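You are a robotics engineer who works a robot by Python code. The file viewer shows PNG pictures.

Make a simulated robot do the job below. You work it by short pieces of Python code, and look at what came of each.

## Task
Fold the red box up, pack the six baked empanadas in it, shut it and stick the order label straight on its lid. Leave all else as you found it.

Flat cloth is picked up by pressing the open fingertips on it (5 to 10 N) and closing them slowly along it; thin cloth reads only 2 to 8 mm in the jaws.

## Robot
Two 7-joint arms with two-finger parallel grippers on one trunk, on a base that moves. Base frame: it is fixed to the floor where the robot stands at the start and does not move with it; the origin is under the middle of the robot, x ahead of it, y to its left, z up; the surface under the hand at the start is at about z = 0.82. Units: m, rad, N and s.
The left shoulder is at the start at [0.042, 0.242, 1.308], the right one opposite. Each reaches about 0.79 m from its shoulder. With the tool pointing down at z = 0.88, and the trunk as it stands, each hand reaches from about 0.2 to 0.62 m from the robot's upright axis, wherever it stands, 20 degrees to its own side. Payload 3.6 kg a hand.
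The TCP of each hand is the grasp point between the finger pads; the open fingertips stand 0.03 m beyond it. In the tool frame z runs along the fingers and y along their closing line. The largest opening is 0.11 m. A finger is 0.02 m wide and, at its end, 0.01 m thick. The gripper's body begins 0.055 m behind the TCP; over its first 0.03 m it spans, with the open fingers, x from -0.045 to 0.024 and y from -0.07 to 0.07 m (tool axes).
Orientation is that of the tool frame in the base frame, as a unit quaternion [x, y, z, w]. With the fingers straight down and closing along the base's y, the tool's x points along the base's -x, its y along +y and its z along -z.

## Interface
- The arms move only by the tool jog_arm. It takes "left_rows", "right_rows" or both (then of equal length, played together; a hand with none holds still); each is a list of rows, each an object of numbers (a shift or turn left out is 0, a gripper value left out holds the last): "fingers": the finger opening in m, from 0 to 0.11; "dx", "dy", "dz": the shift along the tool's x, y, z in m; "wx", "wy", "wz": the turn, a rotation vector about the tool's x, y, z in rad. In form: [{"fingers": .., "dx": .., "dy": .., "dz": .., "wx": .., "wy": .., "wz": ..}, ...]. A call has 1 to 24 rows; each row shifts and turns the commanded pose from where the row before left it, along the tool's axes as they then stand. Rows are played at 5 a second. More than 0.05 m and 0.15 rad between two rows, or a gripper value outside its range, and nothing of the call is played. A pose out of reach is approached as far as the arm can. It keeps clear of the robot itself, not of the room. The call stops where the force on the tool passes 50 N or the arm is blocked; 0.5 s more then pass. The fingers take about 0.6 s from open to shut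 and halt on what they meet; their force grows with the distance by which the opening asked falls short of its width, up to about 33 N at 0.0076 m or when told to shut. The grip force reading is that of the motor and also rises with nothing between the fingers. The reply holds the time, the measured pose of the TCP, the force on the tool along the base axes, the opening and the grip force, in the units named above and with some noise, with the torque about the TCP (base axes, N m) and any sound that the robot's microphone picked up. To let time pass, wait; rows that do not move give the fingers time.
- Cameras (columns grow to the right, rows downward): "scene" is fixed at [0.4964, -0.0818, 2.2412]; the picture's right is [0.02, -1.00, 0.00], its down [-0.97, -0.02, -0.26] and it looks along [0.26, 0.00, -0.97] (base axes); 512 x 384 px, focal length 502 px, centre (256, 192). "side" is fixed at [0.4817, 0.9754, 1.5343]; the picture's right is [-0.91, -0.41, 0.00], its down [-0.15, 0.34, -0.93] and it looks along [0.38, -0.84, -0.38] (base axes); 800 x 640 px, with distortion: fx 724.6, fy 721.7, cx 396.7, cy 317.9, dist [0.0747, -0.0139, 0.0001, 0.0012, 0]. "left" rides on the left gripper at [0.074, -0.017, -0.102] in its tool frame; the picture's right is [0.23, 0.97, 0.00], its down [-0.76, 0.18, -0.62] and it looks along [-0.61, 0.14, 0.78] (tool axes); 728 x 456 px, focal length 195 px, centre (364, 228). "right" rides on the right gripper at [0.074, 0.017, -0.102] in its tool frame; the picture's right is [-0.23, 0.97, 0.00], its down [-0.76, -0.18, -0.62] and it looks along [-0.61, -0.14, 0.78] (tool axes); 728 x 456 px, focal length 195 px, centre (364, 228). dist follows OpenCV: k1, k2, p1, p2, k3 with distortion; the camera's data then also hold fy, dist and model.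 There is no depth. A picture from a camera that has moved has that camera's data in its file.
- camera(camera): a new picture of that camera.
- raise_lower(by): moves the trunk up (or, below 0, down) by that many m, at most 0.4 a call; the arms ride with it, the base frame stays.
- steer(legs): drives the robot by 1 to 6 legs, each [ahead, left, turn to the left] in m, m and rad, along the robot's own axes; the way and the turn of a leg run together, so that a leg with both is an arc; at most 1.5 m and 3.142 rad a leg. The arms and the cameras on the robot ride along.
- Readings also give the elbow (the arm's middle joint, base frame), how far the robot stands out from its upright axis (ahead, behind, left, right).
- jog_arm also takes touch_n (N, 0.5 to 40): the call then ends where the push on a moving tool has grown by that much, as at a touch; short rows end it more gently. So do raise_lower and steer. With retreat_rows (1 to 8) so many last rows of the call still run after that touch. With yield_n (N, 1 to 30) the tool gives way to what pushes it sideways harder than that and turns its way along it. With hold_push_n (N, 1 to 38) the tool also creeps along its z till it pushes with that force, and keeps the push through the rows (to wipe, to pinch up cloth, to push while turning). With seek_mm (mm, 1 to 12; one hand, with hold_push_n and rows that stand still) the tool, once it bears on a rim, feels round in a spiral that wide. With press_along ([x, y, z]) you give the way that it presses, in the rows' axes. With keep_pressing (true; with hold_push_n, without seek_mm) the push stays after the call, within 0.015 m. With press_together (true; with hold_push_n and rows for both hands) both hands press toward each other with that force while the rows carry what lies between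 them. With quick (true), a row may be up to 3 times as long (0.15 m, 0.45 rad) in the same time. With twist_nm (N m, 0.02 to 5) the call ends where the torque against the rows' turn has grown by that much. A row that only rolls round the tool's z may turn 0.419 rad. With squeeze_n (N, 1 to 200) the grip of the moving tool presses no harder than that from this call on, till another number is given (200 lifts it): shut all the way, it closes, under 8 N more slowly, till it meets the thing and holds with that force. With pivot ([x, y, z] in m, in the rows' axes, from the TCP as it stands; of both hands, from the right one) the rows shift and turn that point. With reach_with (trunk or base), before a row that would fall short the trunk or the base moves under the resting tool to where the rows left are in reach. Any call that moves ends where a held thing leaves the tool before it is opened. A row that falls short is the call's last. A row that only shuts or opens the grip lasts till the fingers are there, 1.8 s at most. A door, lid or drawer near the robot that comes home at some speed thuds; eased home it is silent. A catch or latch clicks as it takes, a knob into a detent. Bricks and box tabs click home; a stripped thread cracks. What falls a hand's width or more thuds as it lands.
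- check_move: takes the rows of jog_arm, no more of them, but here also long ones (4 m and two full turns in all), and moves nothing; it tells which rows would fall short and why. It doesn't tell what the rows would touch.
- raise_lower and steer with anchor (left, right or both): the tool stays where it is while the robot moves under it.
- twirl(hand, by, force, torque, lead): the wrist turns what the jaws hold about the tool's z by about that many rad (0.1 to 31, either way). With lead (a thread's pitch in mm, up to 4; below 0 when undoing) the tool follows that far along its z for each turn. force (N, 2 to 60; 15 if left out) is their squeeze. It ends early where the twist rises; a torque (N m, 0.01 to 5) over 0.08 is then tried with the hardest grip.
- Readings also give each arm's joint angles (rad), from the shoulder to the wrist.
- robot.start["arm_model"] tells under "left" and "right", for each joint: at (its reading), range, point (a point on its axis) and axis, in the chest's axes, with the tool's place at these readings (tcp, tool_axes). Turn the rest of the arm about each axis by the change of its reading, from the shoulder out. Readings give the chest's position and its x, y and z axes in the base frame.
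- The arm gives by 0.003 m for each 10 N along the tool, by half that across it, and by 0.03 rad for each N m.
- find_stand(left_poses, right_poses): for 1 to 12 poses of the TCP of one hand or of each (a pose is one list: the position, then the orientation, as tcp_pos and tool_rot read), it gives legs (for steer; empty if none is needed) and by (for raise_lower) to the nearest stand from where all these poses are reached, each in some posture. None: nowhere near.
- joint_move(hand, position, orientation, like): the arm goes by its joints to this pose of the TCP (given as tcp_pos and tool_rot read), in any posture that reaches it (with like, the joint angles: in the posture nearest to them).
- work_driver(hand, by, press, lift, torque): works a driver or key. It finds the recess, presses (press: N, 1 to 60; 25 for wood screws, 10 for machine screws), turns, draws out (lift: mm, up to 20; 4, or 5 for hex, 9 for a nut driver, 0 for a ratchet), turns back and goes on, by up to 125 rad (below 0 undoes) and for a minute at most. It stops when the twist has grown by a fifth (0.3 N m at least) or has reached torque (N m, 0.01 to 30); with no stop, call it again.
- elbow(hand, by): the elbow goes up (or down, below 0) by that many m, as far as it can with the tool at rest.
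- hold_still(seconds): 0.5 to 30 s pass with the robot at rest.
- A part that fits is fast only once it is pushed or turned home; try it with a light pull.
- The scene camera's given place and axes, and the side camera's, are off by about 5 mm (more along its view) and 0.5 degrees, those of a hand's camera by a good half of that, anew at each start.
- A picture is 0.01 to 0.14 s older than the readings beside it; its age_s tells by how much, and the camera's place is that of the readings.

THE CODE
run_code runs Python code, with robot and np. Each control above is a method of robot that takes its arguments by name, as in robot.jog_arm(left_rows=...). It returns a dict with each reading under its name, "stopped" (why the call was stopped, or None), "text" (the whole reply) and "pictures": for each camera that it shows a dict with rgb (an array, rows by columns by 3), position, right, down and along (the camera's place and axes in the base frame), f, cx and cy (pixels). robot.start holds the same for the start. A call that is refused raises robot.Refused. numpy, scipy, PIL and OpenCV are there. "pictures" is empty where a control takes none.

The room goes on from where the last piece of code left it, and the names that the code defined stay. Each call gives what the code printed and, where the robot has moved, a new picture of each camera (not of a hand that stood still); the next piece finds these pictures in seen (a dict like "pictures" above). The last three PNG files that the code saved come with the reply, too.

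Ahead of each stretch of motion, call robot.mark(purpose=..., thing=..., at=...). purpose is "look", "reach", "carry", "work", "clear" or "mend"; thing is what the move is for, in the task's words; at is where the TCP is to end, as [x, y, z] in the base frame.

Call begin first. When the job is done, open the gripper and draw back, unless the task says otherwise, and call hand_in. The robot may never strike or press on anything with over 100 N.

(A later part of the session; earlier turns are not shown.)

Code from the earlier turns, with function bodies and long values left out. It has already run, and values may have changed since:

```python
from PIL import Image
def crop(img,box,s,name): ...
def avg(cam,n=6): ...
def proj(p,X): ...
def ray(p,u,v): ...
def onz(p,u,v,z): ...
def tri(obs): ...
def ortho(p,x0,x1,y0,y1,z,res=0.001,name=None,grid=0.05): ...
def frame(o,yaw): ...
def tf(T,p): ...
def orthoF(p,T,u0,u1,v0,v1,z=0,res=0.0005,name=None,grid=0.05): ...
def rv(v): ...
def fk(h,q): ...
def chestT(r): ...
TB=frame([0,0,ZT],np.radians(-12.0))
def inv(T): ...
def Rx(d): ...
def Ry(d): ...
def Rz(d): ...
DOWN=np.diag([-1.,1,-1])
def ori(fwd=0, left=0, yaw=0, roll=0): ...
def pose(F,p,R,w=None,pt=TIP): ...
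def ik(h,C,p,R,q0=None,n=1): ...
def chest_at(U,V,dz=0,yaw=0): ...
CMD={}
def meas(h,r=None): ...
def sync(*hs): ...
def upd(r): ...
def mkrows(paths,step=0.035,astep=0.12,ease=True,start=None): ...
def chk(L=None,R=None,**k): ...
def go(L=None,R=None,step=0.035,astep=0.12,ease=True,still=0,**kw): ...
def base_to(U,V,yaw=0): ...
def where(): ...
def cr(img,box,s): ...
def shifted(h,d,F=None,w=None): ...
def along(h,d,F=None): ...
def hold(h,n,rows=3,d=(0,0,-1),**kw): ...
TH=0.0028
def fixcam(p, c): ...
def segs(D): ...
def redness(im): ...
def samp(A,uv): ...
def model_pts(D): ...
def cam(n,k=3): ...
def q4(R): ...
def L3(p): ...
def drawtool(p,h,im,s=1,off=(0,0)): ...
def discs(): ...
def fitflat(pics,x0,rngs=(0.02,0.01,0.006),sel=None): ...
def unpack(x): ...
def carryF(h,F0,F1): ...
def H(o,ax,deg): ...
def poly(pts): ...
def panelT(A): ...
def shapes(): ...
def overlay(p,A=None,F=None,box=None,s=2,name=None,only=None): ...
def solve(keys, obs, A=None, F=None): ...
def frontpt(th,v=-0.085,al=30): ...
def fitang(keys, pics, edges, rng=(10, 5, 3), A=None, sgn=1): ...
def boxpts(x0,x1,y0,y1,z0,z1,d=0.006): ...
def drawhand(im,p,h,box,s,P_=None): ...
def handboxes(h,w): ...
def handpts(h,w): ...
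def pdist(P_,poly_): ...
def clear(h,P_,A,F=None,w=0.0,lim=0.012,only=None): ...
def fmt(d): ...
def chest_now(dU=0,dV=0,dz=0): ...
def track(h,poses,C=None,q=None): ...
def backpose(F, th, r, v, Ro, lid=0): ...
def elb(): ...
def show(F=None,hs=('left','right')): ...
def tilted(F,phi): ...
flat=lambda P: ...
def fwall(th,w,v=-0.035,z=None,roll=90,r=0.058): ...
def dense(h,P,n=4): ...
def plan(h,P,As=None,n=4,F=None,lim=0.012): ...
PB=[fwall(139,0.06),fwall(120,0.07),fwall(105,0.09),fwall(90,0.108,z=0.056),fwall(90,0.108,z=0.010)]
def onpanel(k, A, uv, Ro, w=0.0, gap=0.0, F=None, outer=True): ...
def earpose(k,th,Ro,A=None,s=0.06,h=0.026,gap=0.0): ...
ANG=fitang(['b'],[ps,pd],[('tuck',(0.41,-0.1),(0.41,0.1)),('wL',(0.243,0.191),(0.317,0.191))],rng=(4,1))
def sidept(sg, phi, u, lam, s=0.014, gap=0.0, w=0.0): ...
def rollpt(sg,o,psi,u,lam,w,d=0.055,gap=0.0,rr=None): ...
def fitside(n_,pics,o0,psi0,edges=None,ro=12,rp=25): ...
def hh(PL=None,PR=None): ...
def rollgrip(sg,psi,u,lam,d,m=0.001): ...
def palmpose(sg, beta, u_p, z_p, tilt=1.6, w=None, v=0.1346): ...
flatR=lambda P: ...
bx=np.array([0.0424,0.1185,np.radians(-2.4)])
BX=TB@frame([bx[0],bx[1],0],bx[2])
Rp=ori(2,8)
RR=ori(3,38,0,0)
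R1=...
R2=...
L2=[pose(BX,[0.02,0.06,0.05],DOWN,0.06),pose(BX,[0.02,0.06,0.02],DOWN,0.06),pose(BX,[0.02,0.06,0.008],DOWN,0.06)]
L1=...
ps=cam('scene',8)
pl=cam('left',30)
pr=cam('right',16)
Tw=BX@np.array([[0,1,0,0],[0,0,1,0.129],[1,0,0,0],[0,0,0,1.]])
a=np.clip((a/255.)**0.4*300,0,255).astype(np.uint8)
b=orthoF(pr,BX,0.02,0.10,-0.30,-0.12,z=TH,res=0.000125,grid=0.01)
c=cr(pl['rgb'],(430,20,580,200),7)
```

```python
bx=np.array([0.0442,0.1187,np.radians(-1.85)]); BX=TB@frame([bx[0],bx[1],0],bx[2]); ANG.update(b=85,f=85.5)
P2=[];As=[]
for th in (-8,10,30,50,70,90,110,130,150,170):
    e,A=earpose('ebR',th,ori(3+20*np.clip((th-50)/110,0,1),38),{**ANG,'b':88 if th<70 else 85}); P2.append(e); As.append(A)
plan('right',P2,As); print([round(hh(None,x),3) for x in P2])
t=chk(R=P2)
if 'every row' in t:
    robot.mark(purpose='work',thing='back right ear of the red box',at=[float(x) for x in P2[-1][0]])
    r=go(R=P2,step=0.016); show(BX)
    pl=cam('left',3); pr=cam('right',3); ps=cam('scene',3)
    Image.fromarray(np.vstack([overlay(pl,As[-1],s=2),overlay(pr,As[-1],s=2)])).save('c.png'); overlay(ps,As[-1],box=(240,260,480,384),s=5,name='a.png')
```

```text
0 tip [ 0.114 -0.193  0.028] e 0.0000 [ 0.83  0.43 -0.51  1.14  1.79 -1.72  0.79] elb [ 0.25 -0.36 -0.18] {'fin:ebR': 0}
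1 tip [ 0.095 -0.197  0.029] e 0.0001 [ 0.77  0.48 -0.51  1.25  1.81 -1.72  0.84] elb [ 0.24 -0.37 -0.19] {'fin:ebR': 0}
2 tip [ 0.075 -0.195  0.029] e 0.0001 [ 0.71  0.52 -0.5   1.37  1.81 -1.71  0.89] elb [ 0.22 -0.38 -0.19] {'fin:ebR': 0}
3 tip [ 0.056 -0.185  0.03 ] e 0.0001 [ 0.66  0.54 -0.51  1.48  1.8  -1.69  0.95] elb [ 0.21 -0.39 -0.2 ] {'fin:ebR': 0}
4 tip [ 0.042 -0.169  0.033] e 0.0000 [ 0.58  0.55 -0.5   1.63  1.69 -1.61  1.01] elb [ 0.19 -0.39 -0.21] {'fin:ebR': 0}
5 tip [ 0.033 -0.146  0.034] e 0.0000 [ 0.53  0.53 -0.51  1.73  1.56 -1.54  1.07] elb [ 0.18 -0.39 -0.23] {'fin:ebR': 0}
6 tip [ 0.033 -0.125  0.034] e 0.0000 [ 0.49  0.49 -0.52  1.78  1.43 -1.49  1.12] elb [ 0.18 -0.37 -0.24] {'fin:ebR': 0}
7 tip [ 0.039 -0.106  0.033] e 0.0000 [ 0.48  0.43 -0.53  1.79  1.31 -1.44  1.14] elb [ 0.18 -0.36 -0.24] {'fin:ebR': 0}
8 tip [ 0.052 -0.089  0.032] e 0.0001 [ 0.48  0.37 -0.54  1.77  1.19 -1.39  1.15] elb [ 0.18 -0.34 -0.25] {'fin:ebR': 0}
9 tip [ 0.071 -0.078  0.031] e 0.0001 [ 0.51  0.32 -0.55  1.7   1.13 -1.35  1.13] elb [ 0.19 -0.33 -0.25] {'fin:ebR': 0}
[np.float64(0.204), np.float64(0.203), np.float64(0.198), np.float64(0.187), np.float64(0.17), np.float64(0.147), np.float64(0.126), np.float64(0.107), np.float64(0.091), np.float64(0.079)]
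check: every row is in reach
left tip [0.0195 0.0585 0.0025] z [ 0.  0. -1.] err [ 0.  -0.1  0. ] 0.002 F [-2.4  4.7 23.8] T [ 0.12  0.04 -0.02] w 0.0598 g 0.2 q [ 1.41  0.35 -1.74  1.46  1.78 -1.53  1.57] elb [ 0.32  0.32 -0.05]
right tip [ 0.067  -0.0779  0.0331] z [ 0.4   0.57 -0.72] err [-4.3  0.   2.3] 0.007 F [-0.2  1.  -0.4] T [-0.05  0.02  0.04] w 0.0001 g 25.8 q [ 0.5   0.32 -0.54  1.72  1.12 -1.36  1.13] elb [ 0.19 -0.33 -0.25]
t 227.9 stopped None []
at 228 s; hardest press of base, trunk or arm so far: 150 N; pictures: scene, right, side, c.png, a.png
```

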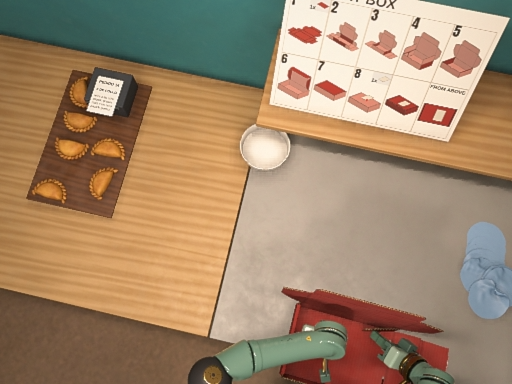

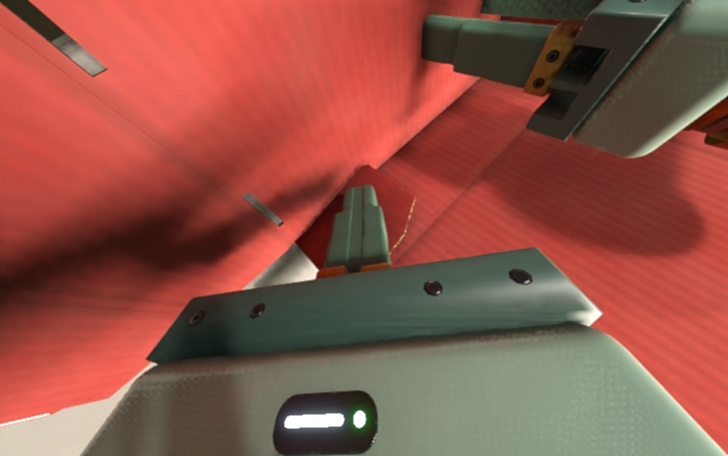

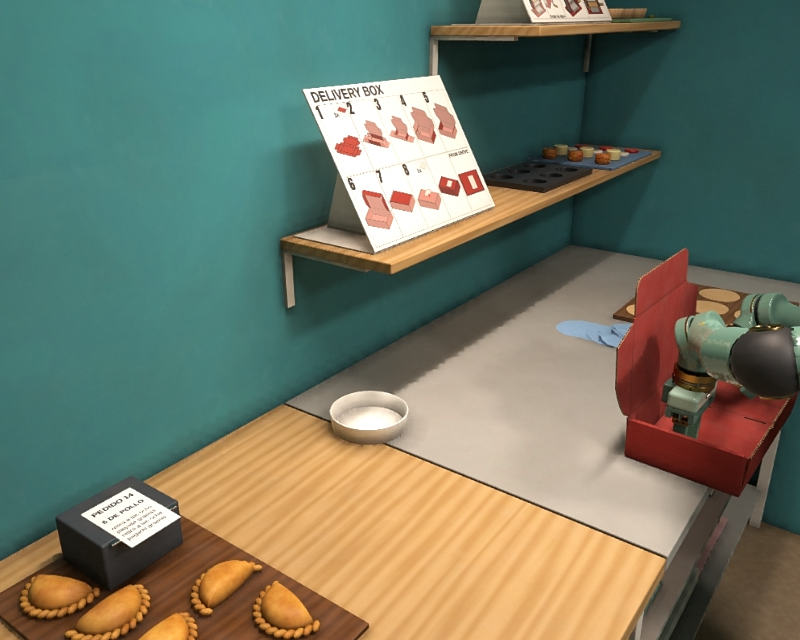

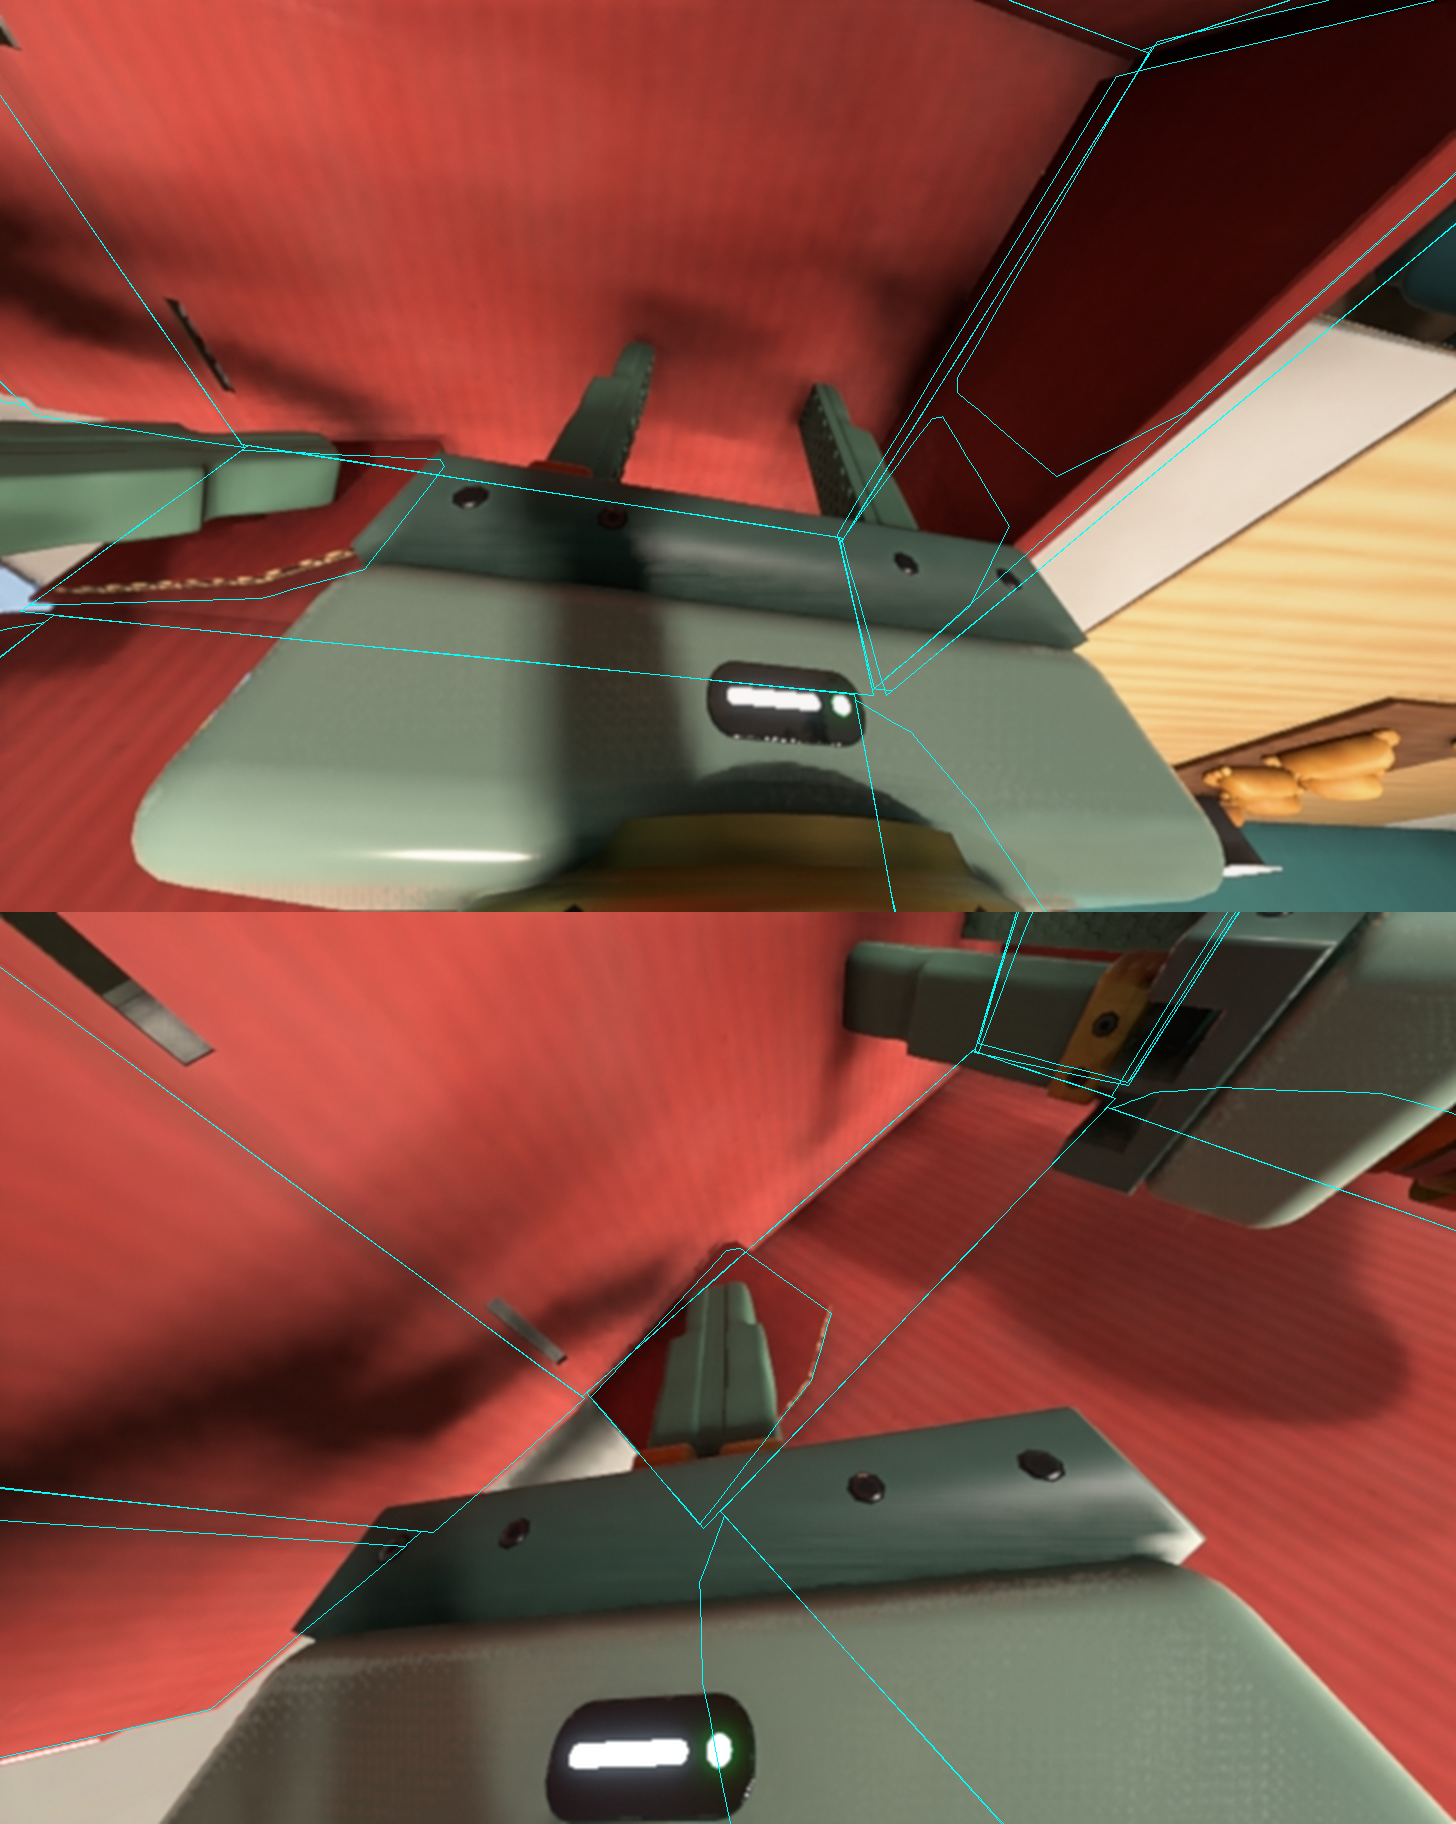

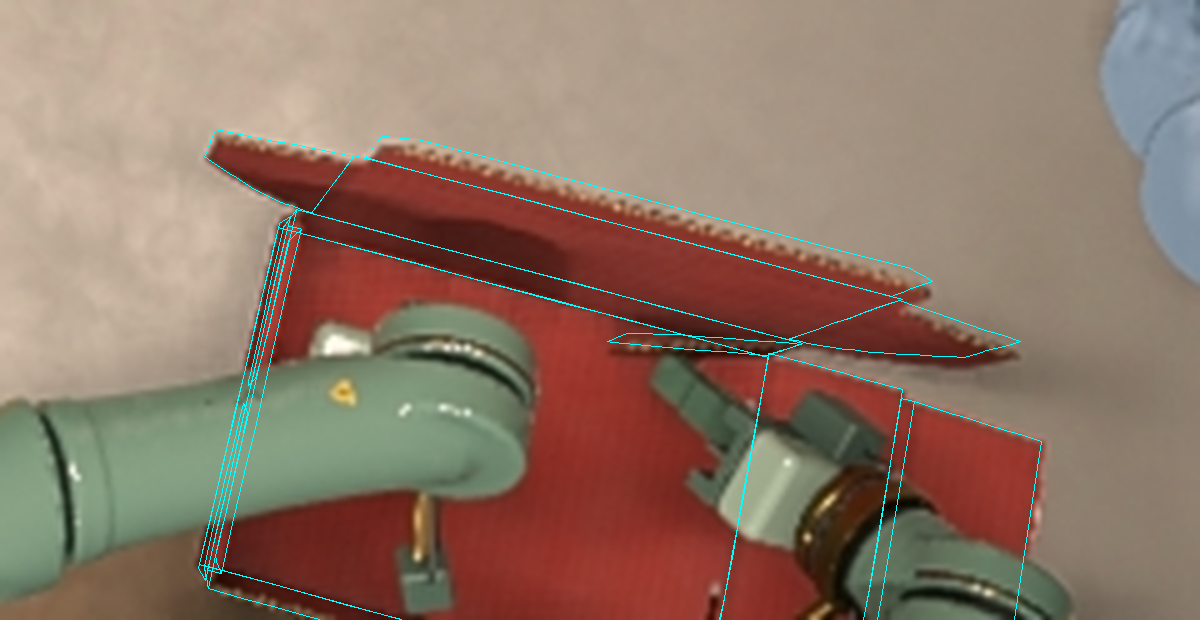

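```python
sync('right'); ANG['ebR']=85
RFr=ori(8,38)
P1=[earpose('ebR',173,ori(23,38),{**ANG,'b':85.5})[0]]+[earpose('ebR',th,ori(f_,38),ANG,gap=g)[0] for th,f_,g in ((145,20,0.002),(118,16,0.002),(92,12,0.004))]
P1+=[pose(BX,[0.005,-0.195,0.038],ori(10,38)),pose(BX,[-0.06,-0.243,0.038],RFr),pose(BX,[-0.11,-0.243,0.035],RFr),pose(BX,[-0.122,-0.2,0.03],RFr)]
P2=[];As=[]
for th in (0,15,33,51,70,90,108,126,142,158,173):
    e,A=earpose('efR',th,ori(8-8*np.clip((th-60)/80,0,1),38),{**ANG,'f':88 if th<70 else 85}); P2.append(e); As.append(A)
plan('right',P1+P2,[{**ANG,'ebR':t} for t in (173,145,118,92)]+[None]*4+As); print([round(hh(None,x),3) for x in P2])
t=chk(R=P1+P2)
if 'every row' in t:
    r=go(R=P1[:1],step=0.008)
    robot.mark(purpose='reach',thing='front right ear of the red box',at=[float(x) for x in P1[-1][0]])
    r=go(R=P1[1:],step=0.028); show(BX)
    pl=cam('left',3); pr=cam('right',3); ps=cam('scene',3)
    Image.fromarray(np.vstack([overlay(pl,s=2),overlay(pr,s=2)])).save('c.png'); overlay(ps,box=(240,260,480,384),s=5,name='a.png')
```

```text
0 tip [ 0.074 -0.077  0.03 ] e 0.0000 [ 0.52  0.32 -0.54  1.69  1.13 -1.36  1.12] elb [ 0.19 -0.32 -0.25] {'fin:b': 10, 'fin:ebR': 0}
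1 tip [ 0.047 -0.094  0.033] e 0.0000 [ 0.47  0.39 -0.53  1.79  1.23 -1.42  1.15] elb [ 0.18 -0.35 -0.25] {'fin:ebR': 2}
2 tip [ 0.034 -0.119  0.034] e 0.0000 [ 0.47  0.47 -0.51  1.8   1.37 -1.47  1.13] elb [ 0.17 -0.37 -0.24] {'fin:ebR': 2}
3 tip [ 0.033 -0.148  0.034] e 0.0000 [ 0.5   0.53 -0.49  1.76  1.53 -1.52  1.07] elb [ 0.17 -0.39 -0.23] {'fin:ebR': 4}
4 tip [ 0.005 -0.195  0.038] e 0.0000 [ 0.41  0.67 -0.42  1.84  1.66 -1.54  1.03] elb [ 0.15 -0.43 -0.22] {'fin:ebR': 6}
5 tip [-0.06  -0.243  0.038] e 0.0000 [ 0.16  0.86 -0.27  2.01  1.77 -1.47  0.96] elb [ 0.08 -0.47 -0.2 ] {}
6 tip [-0.11  -0.243  0.035] e 0.0000 [-0.06  0.91 -0.17  2.16  1.71 -1.38  0.95] elb [ 0.04 -0.49 -0.2 ] {}
7 tip [-0.122 -0.2    0.03 ] e 0.0000 [-0.02  0.83 -0.28  2.23  1.57 -1.41  1.08] elb [ 0.04 -0.47 -0.22] {'fin:efR': 7}
8 tip [-0.105 -0.195  0.028] e 0.0001 [ 0.06  0.8  -0.32  2.18  1.58 -1.44  1.09] elb [ 0.06 -0.46 -0.22] {'fin:efR': 0}
9 tip [-0.09  -0.197  0.029] e 0.0000 [ 0.11  0.79 -0.33  2.13  1.6  -1.45  1.08] elb [ 0.07 -0.46 -0.22] {'fin:efR': 0}
10 tip [-0.072 -0.193  0.029] e 0.0001 [ 0.18  0.76 -0.36  2.07  1.62 -1.48  1.08] elb [ 0.09 -0.45 -0.22] {'fin:efR': 0}
11 tip [-0.054 -0.184  0.03 ] e 0.0001 [ 0.25  0.72 -0.4   2.02  1.62 -1.51  1.09] elb [ 0.11 -0.44 -0.23] {'fin:efR': 0}
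12 tip [-0.041 -0.167  0.033] e 0.0001 [ 0.33  0.67 -0.45  1.97  1.62 -1.55  1.13] elb [ 0.13 -0.43 -0.23] {'fin:efR': 0}
13 tip [-0.033 -0.146  0.034] e 0.0001 [ 0.41  0.62 -0.51  1.92  1.63 -1.59  1.17] elb [ 0.15 -0.41 -0.23] {'fin:efR': 0}
14 tip [-0.032 -0.129  0.034] e 0.0001 [ 0.46  0.58 -0.55  1.89  1.64 -1.62  1.2 ] elb [ 0.16 -0.4  -0.23] {'fin:efR': 0}
15 tip [-0.036 -0.111  0.034] e 0.0000 [ 0.48  0.54 -0.59  1.88  1.64 -1.65  1.24] elb [ 0.17 -0.39 -0.23] {'fin:efR': 0}
16 tip [-0.045 -0.097  0.033] e 0.0000 [ 0.49  0.52 -0.62  1.88  1.64 -1.66  1.27] elb [ 0.17 -0.38 -0.23] {'fin:efR': 0}
17 tip [-0.058 -0.085  0.032] e 0.0000 [ 0.47  0.5  -0.64  1.92  1.6  -1.66  1.31] elb [ 0.17 -0.38 -0.24] {'fin:efR': 0}
18 tip [-0.073 -0.077  0.03 ] e 0.0000 [ 0.44  0.5  -0.65  1.97  1.56 -1.65  1.34] elb [ 0.16 -0.38 -0.24] {'fin:f': 10, 'fin:efR': 0}
[np.float64(0.218), np.float64(0.213), np.float64(0.204), np.float64(0.191), np.float64(0.172), np.float64(0.15), np.float64(0.134), np.float64(0.119), np.float64(0.108), np.float64(0.1), np.float64(0.098)]
check: every row is in reach
left tip [0.0197 0.0584 0.0025] z [ 0.  0. -1.] err [ 0.1 -0.2  0. ] 0.0 F [-2.1  4.2 26.1] T [0.14 0.09 0.02] w 0.0598 g 0.0 q [ 1.41  0.35 -1.74  1.45  1.78 -1.53  1.57] elb [ 0.32  0.32 -0.05]
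right tip [-0.117  -0.2007  0.028 ] z [ 0.14  0.61 -0.78] err [ 5.  -0.6 -1.9] 0.006 F [-0.2 -0.1 -0.4] T [ 0.01 -0.04 -0.03] w 0.0001 g 26.5 q [-0.    0.82 -0.28  2.21  1.57 -1.43  1.08] elb [ 0.05 -0.46 -0.22]
t 232.2 stopped None []
at 232 s; hardest press of base, trunk or arm so far: 150 N; pictures: scene, right, side, c.png, a.png
```

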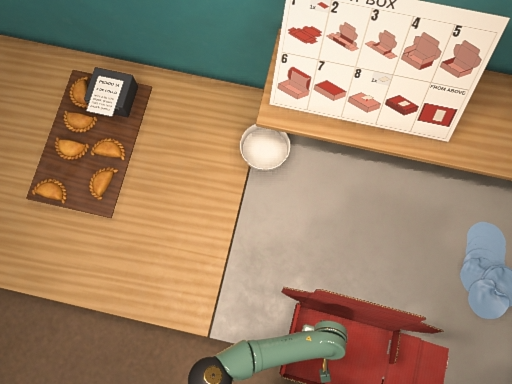

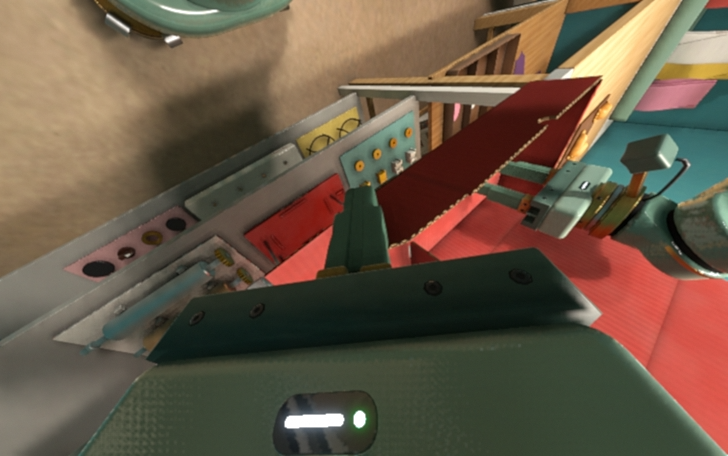

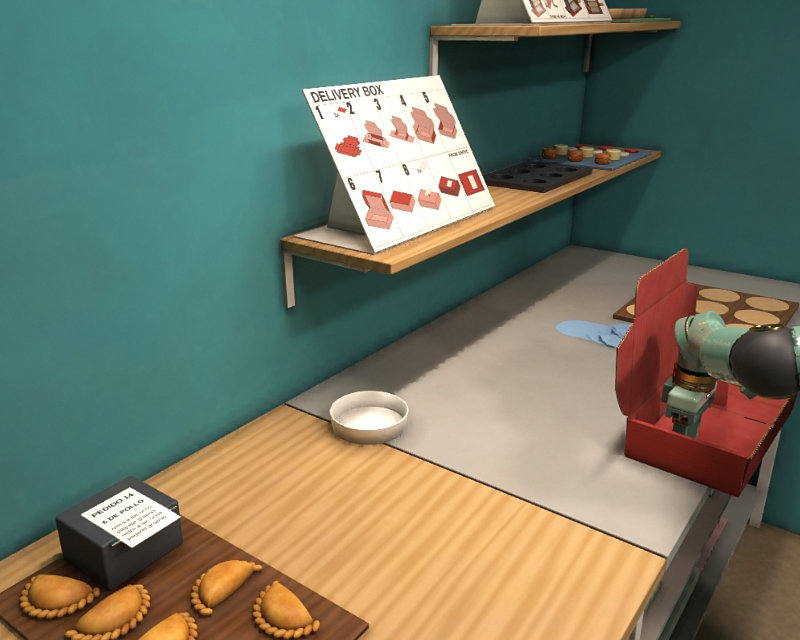

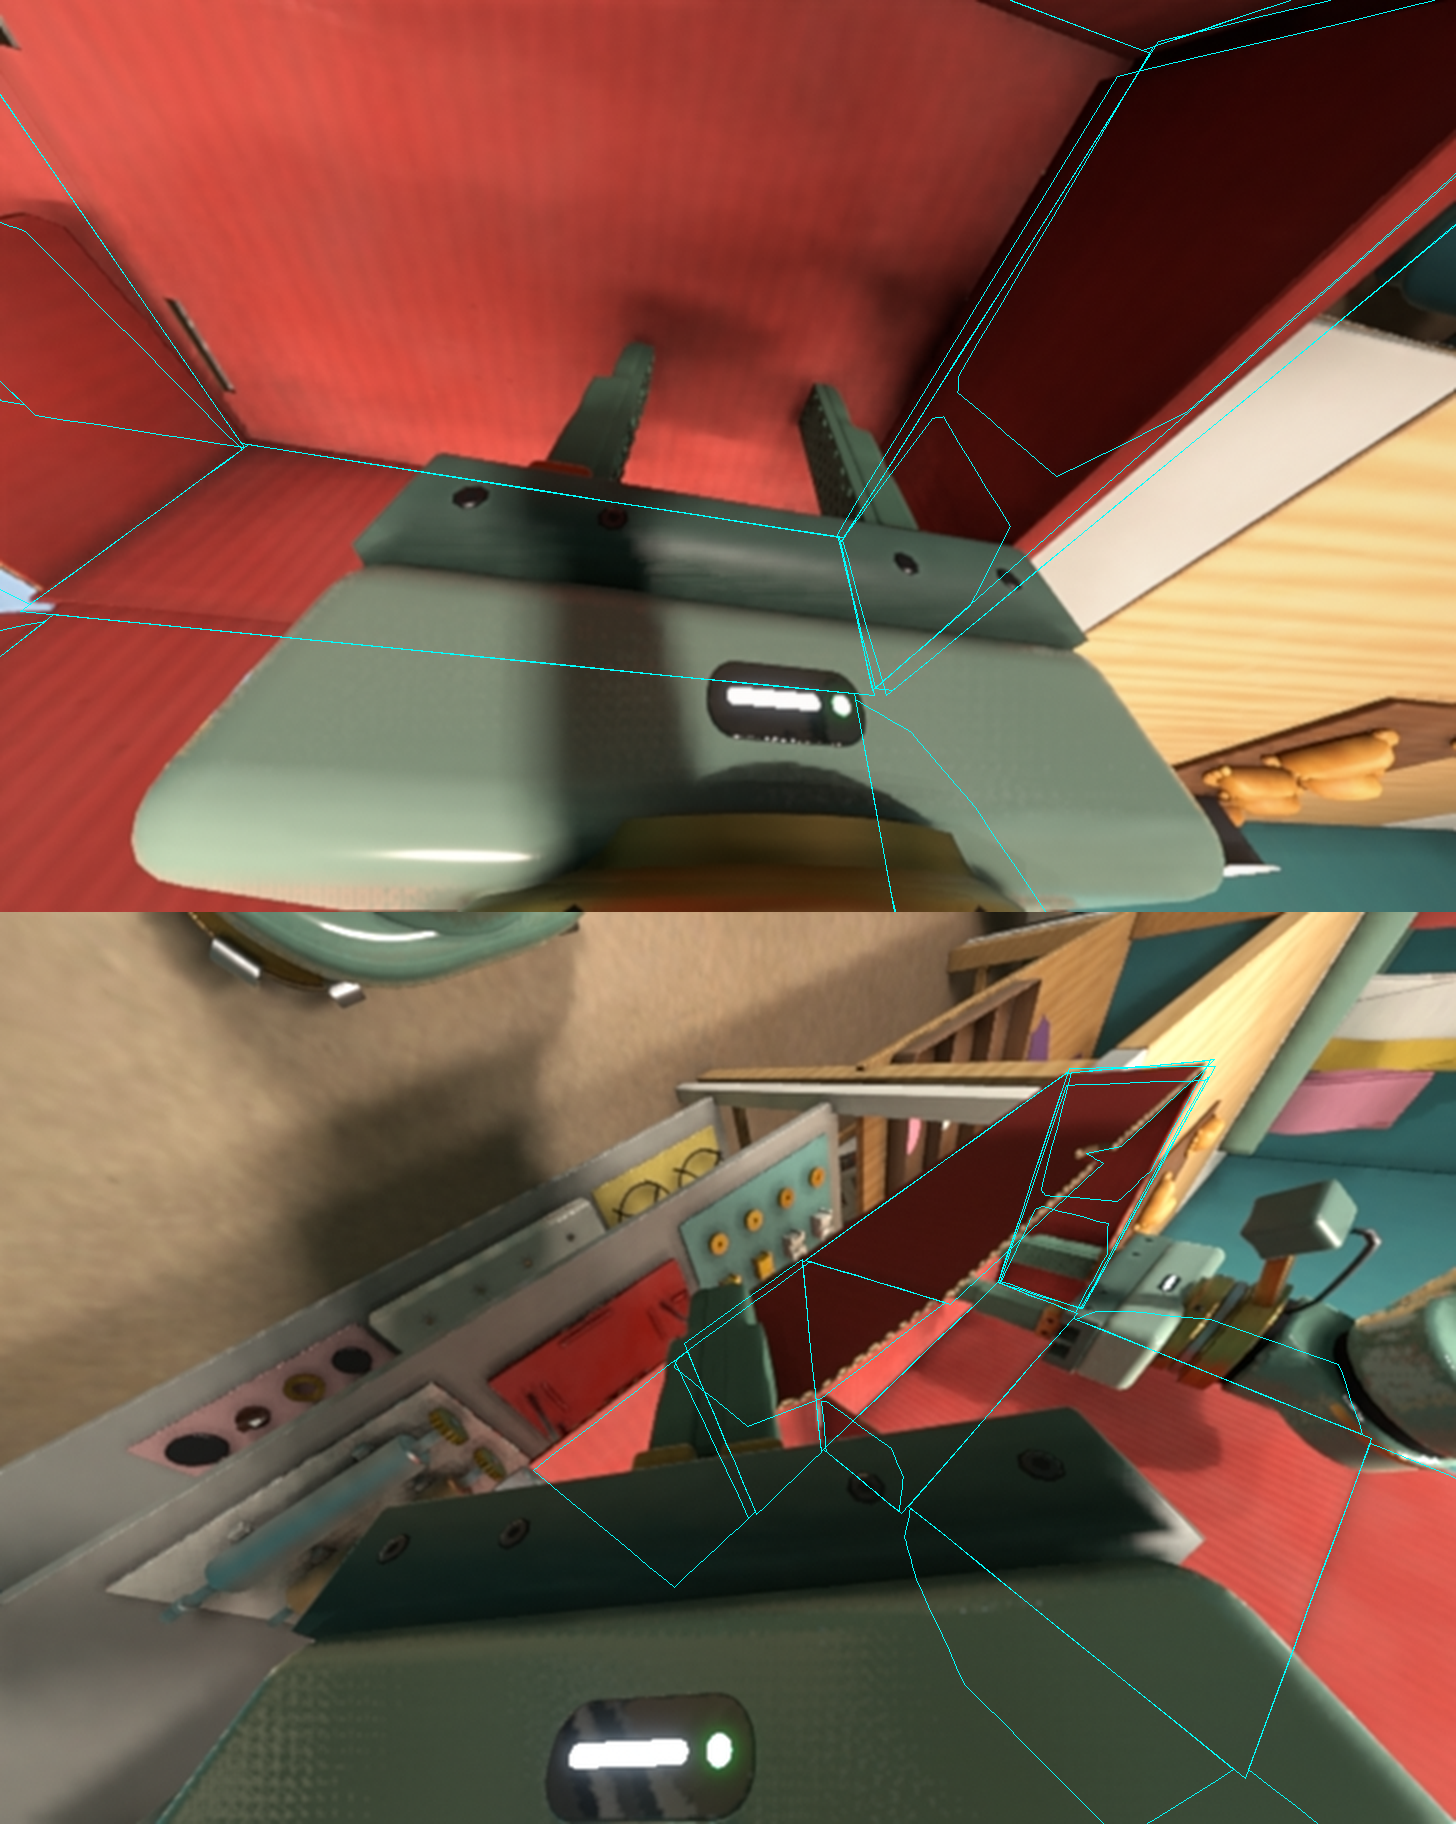

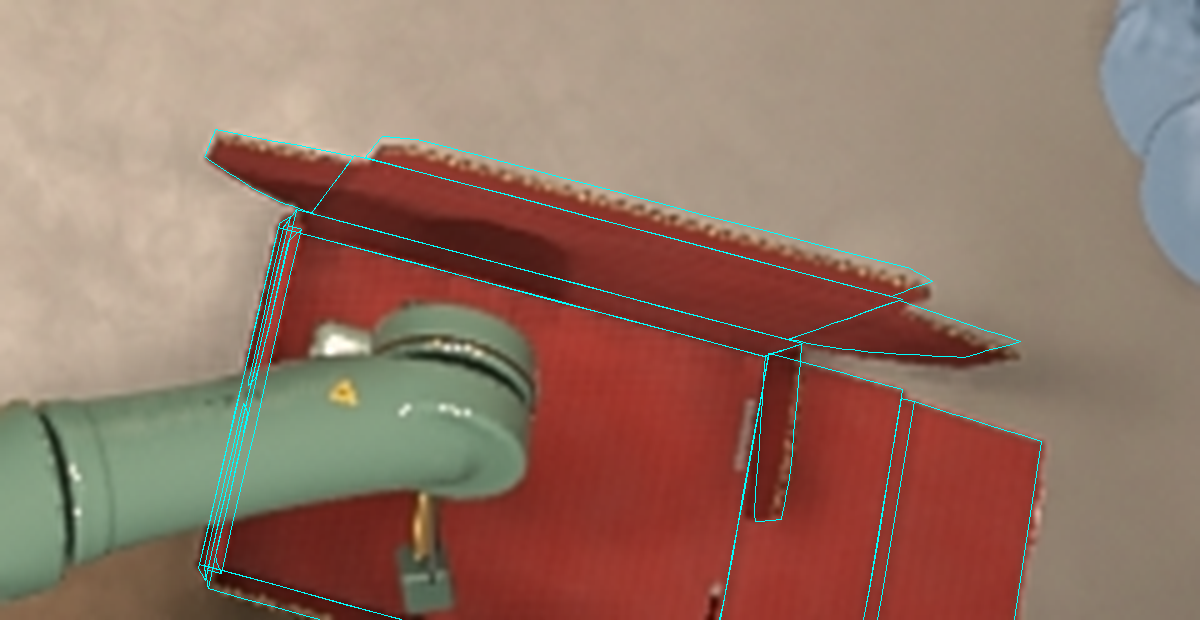

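```python
def halfsync(h,k=0.6):
    p_,R_=meas(h); CMD[h]=(CMD[h][0]+k*(p_-CMD[h][0]),CMD[h][1])
halfsync('right'); ANG['ebR']=86
robot.mark(purpose='work',thing='front right ear of the red box',at=[float(x) for x in P2[-1][0]])
r=go(R=P2,step=0.017); show(BX,['right'])
R0=ori(0,38); A={**ANG,'f':85}
P3=[earpose('efR',th,R0,A,gap=0.002)[0] for th in (145,118,92)]+[pose(BX,[-0.045,-0.20,0.032],ori(0,37)),pose(BX,[-0.068,-0.295,0.028],ori(0,35)),pose(BX,[-0.07,-0.31,0.004],ori(0,35)),sidept(-1,0,-0.07,35,s=0.016,gap=0.010)]
ANG['efR']=85
plan('right',P3,[{**ANG,'efR':t} for t in (145,118,92)]+[None]*4)
if not r['stopped'] and 'every row' in chk(R=P3):
    robot.mark(purpose='reach',thing='right side wall of the red box',at=[float(x) for x in P3[-1][0]])
    r=go(R=P3,step=0.028); show(BX)
pl=cam('left',3); pr=cam('right',3); ps=cam('scene',3)
Image.fromarray(np.vstack([overlay(pl,s=2),overlay(pr,s=2)])).save('c.png'); overlay(ps,box=(240,260,480,384),s=5,name='a.png');
```

```text
right tip [-0.0723 -0.0774  0.0294] z [ 0.01  0.61 -0.79] err [ 0.5 -0.2 -1. ] 0.007 F [ 0.2  0.6 -0.1] T [ 0.02 -0.03  0.02] w 0.0001 g 26.4 q [ 0.45  0.5  -0.66  1.97  1.55 -1.64  1.35] elb [ 0.16 -0.38 -0.24]
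t 235.1 stopped None []
0 tip [-0.045 -0.096  0.033] e 0.0000 [ 0.5   0.52 -0.62  1.88  1.63 -1.65  1.28] elb [ 0.17 -0.38 -0.23] {'fin:efR': 2}
1 tip [-0.033 -0.121  0.034] e 0.0001 [ 0.5   0.56 -0.59  1.85  1.7  -1.66  1.22] elb [ 0.17 -0.39 -0.23] {'fin:efR': 2}
2 tip [-0.033 -0.146  0.034] e 0.0001 [ 0.48  0.61 -0.55  1.85  1.74 -1.66  1.17] elb [ 0.16 -0.41 -0.22] {'fin:efR': 2}
3 tip [-0.045 -0.2    0.032] e 0.0000 [ 0.4   0.74 -0.47  1.88  1.83 -1.65  1.08] elb [ 0.14 -0.44 -0.21] {'fin:efR': 8}
4 tip [-0.068 -0.295  0.028] e 0.0000 [ 0.22  0.95 -0.29  1.87  1.98 -1.62  0.88] elb [ 0.09 -0.49 -0.18] {}
5 tip [-0.07  -0.31   0.004] e 0.0000 [ 0.17  0.92 -0.27  1.79  1.96 -1.61  0.78] elb [ 0.08 -0.49 -0.19] {}
6 tip [-0.07  -0.296 -0.024] e 0.0000 [ 0.18  0.85 -0.3   1.75  1.88 -1.58  0.74] elb [ 0.08 -0.47 -0.2 ] {'fin:iR': 5}
check: every row is in reach
left tip [0.0198 0.0583 0.0025] z [ 0.  0. -1.] err [ 0.2 -0.3  0. ] 0.0 F [-2.1  4.5 26.4] T [0.19 0.1  0.02] w 0.0602 g 0.1 q [ 1.4   0.35 -1.74  1.45  1.78 -1.53  1.57] elb [ 0.32  0.32 -0.05]
right tip [-0.0699 -0.2961 -0.0245] z [ 0.    0.57 -0.82] err [ 0.1 -0.4 -0.2] 0.005 F [ 0.1 -0.6  0.3] T [-0.07 -0.03  0.  ] w 0.0001 g 25.7 q [ 0.18  0.85 -0.3   1.74  1.88 -1.59  0.74] elb [ 0.09 -0.47 -0.21]
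t 238.0 stopped None []
at 238 s; hardest press of base, trunk or arm so far: 150 N; pictures: scene, right, side, c.png, a.png
```

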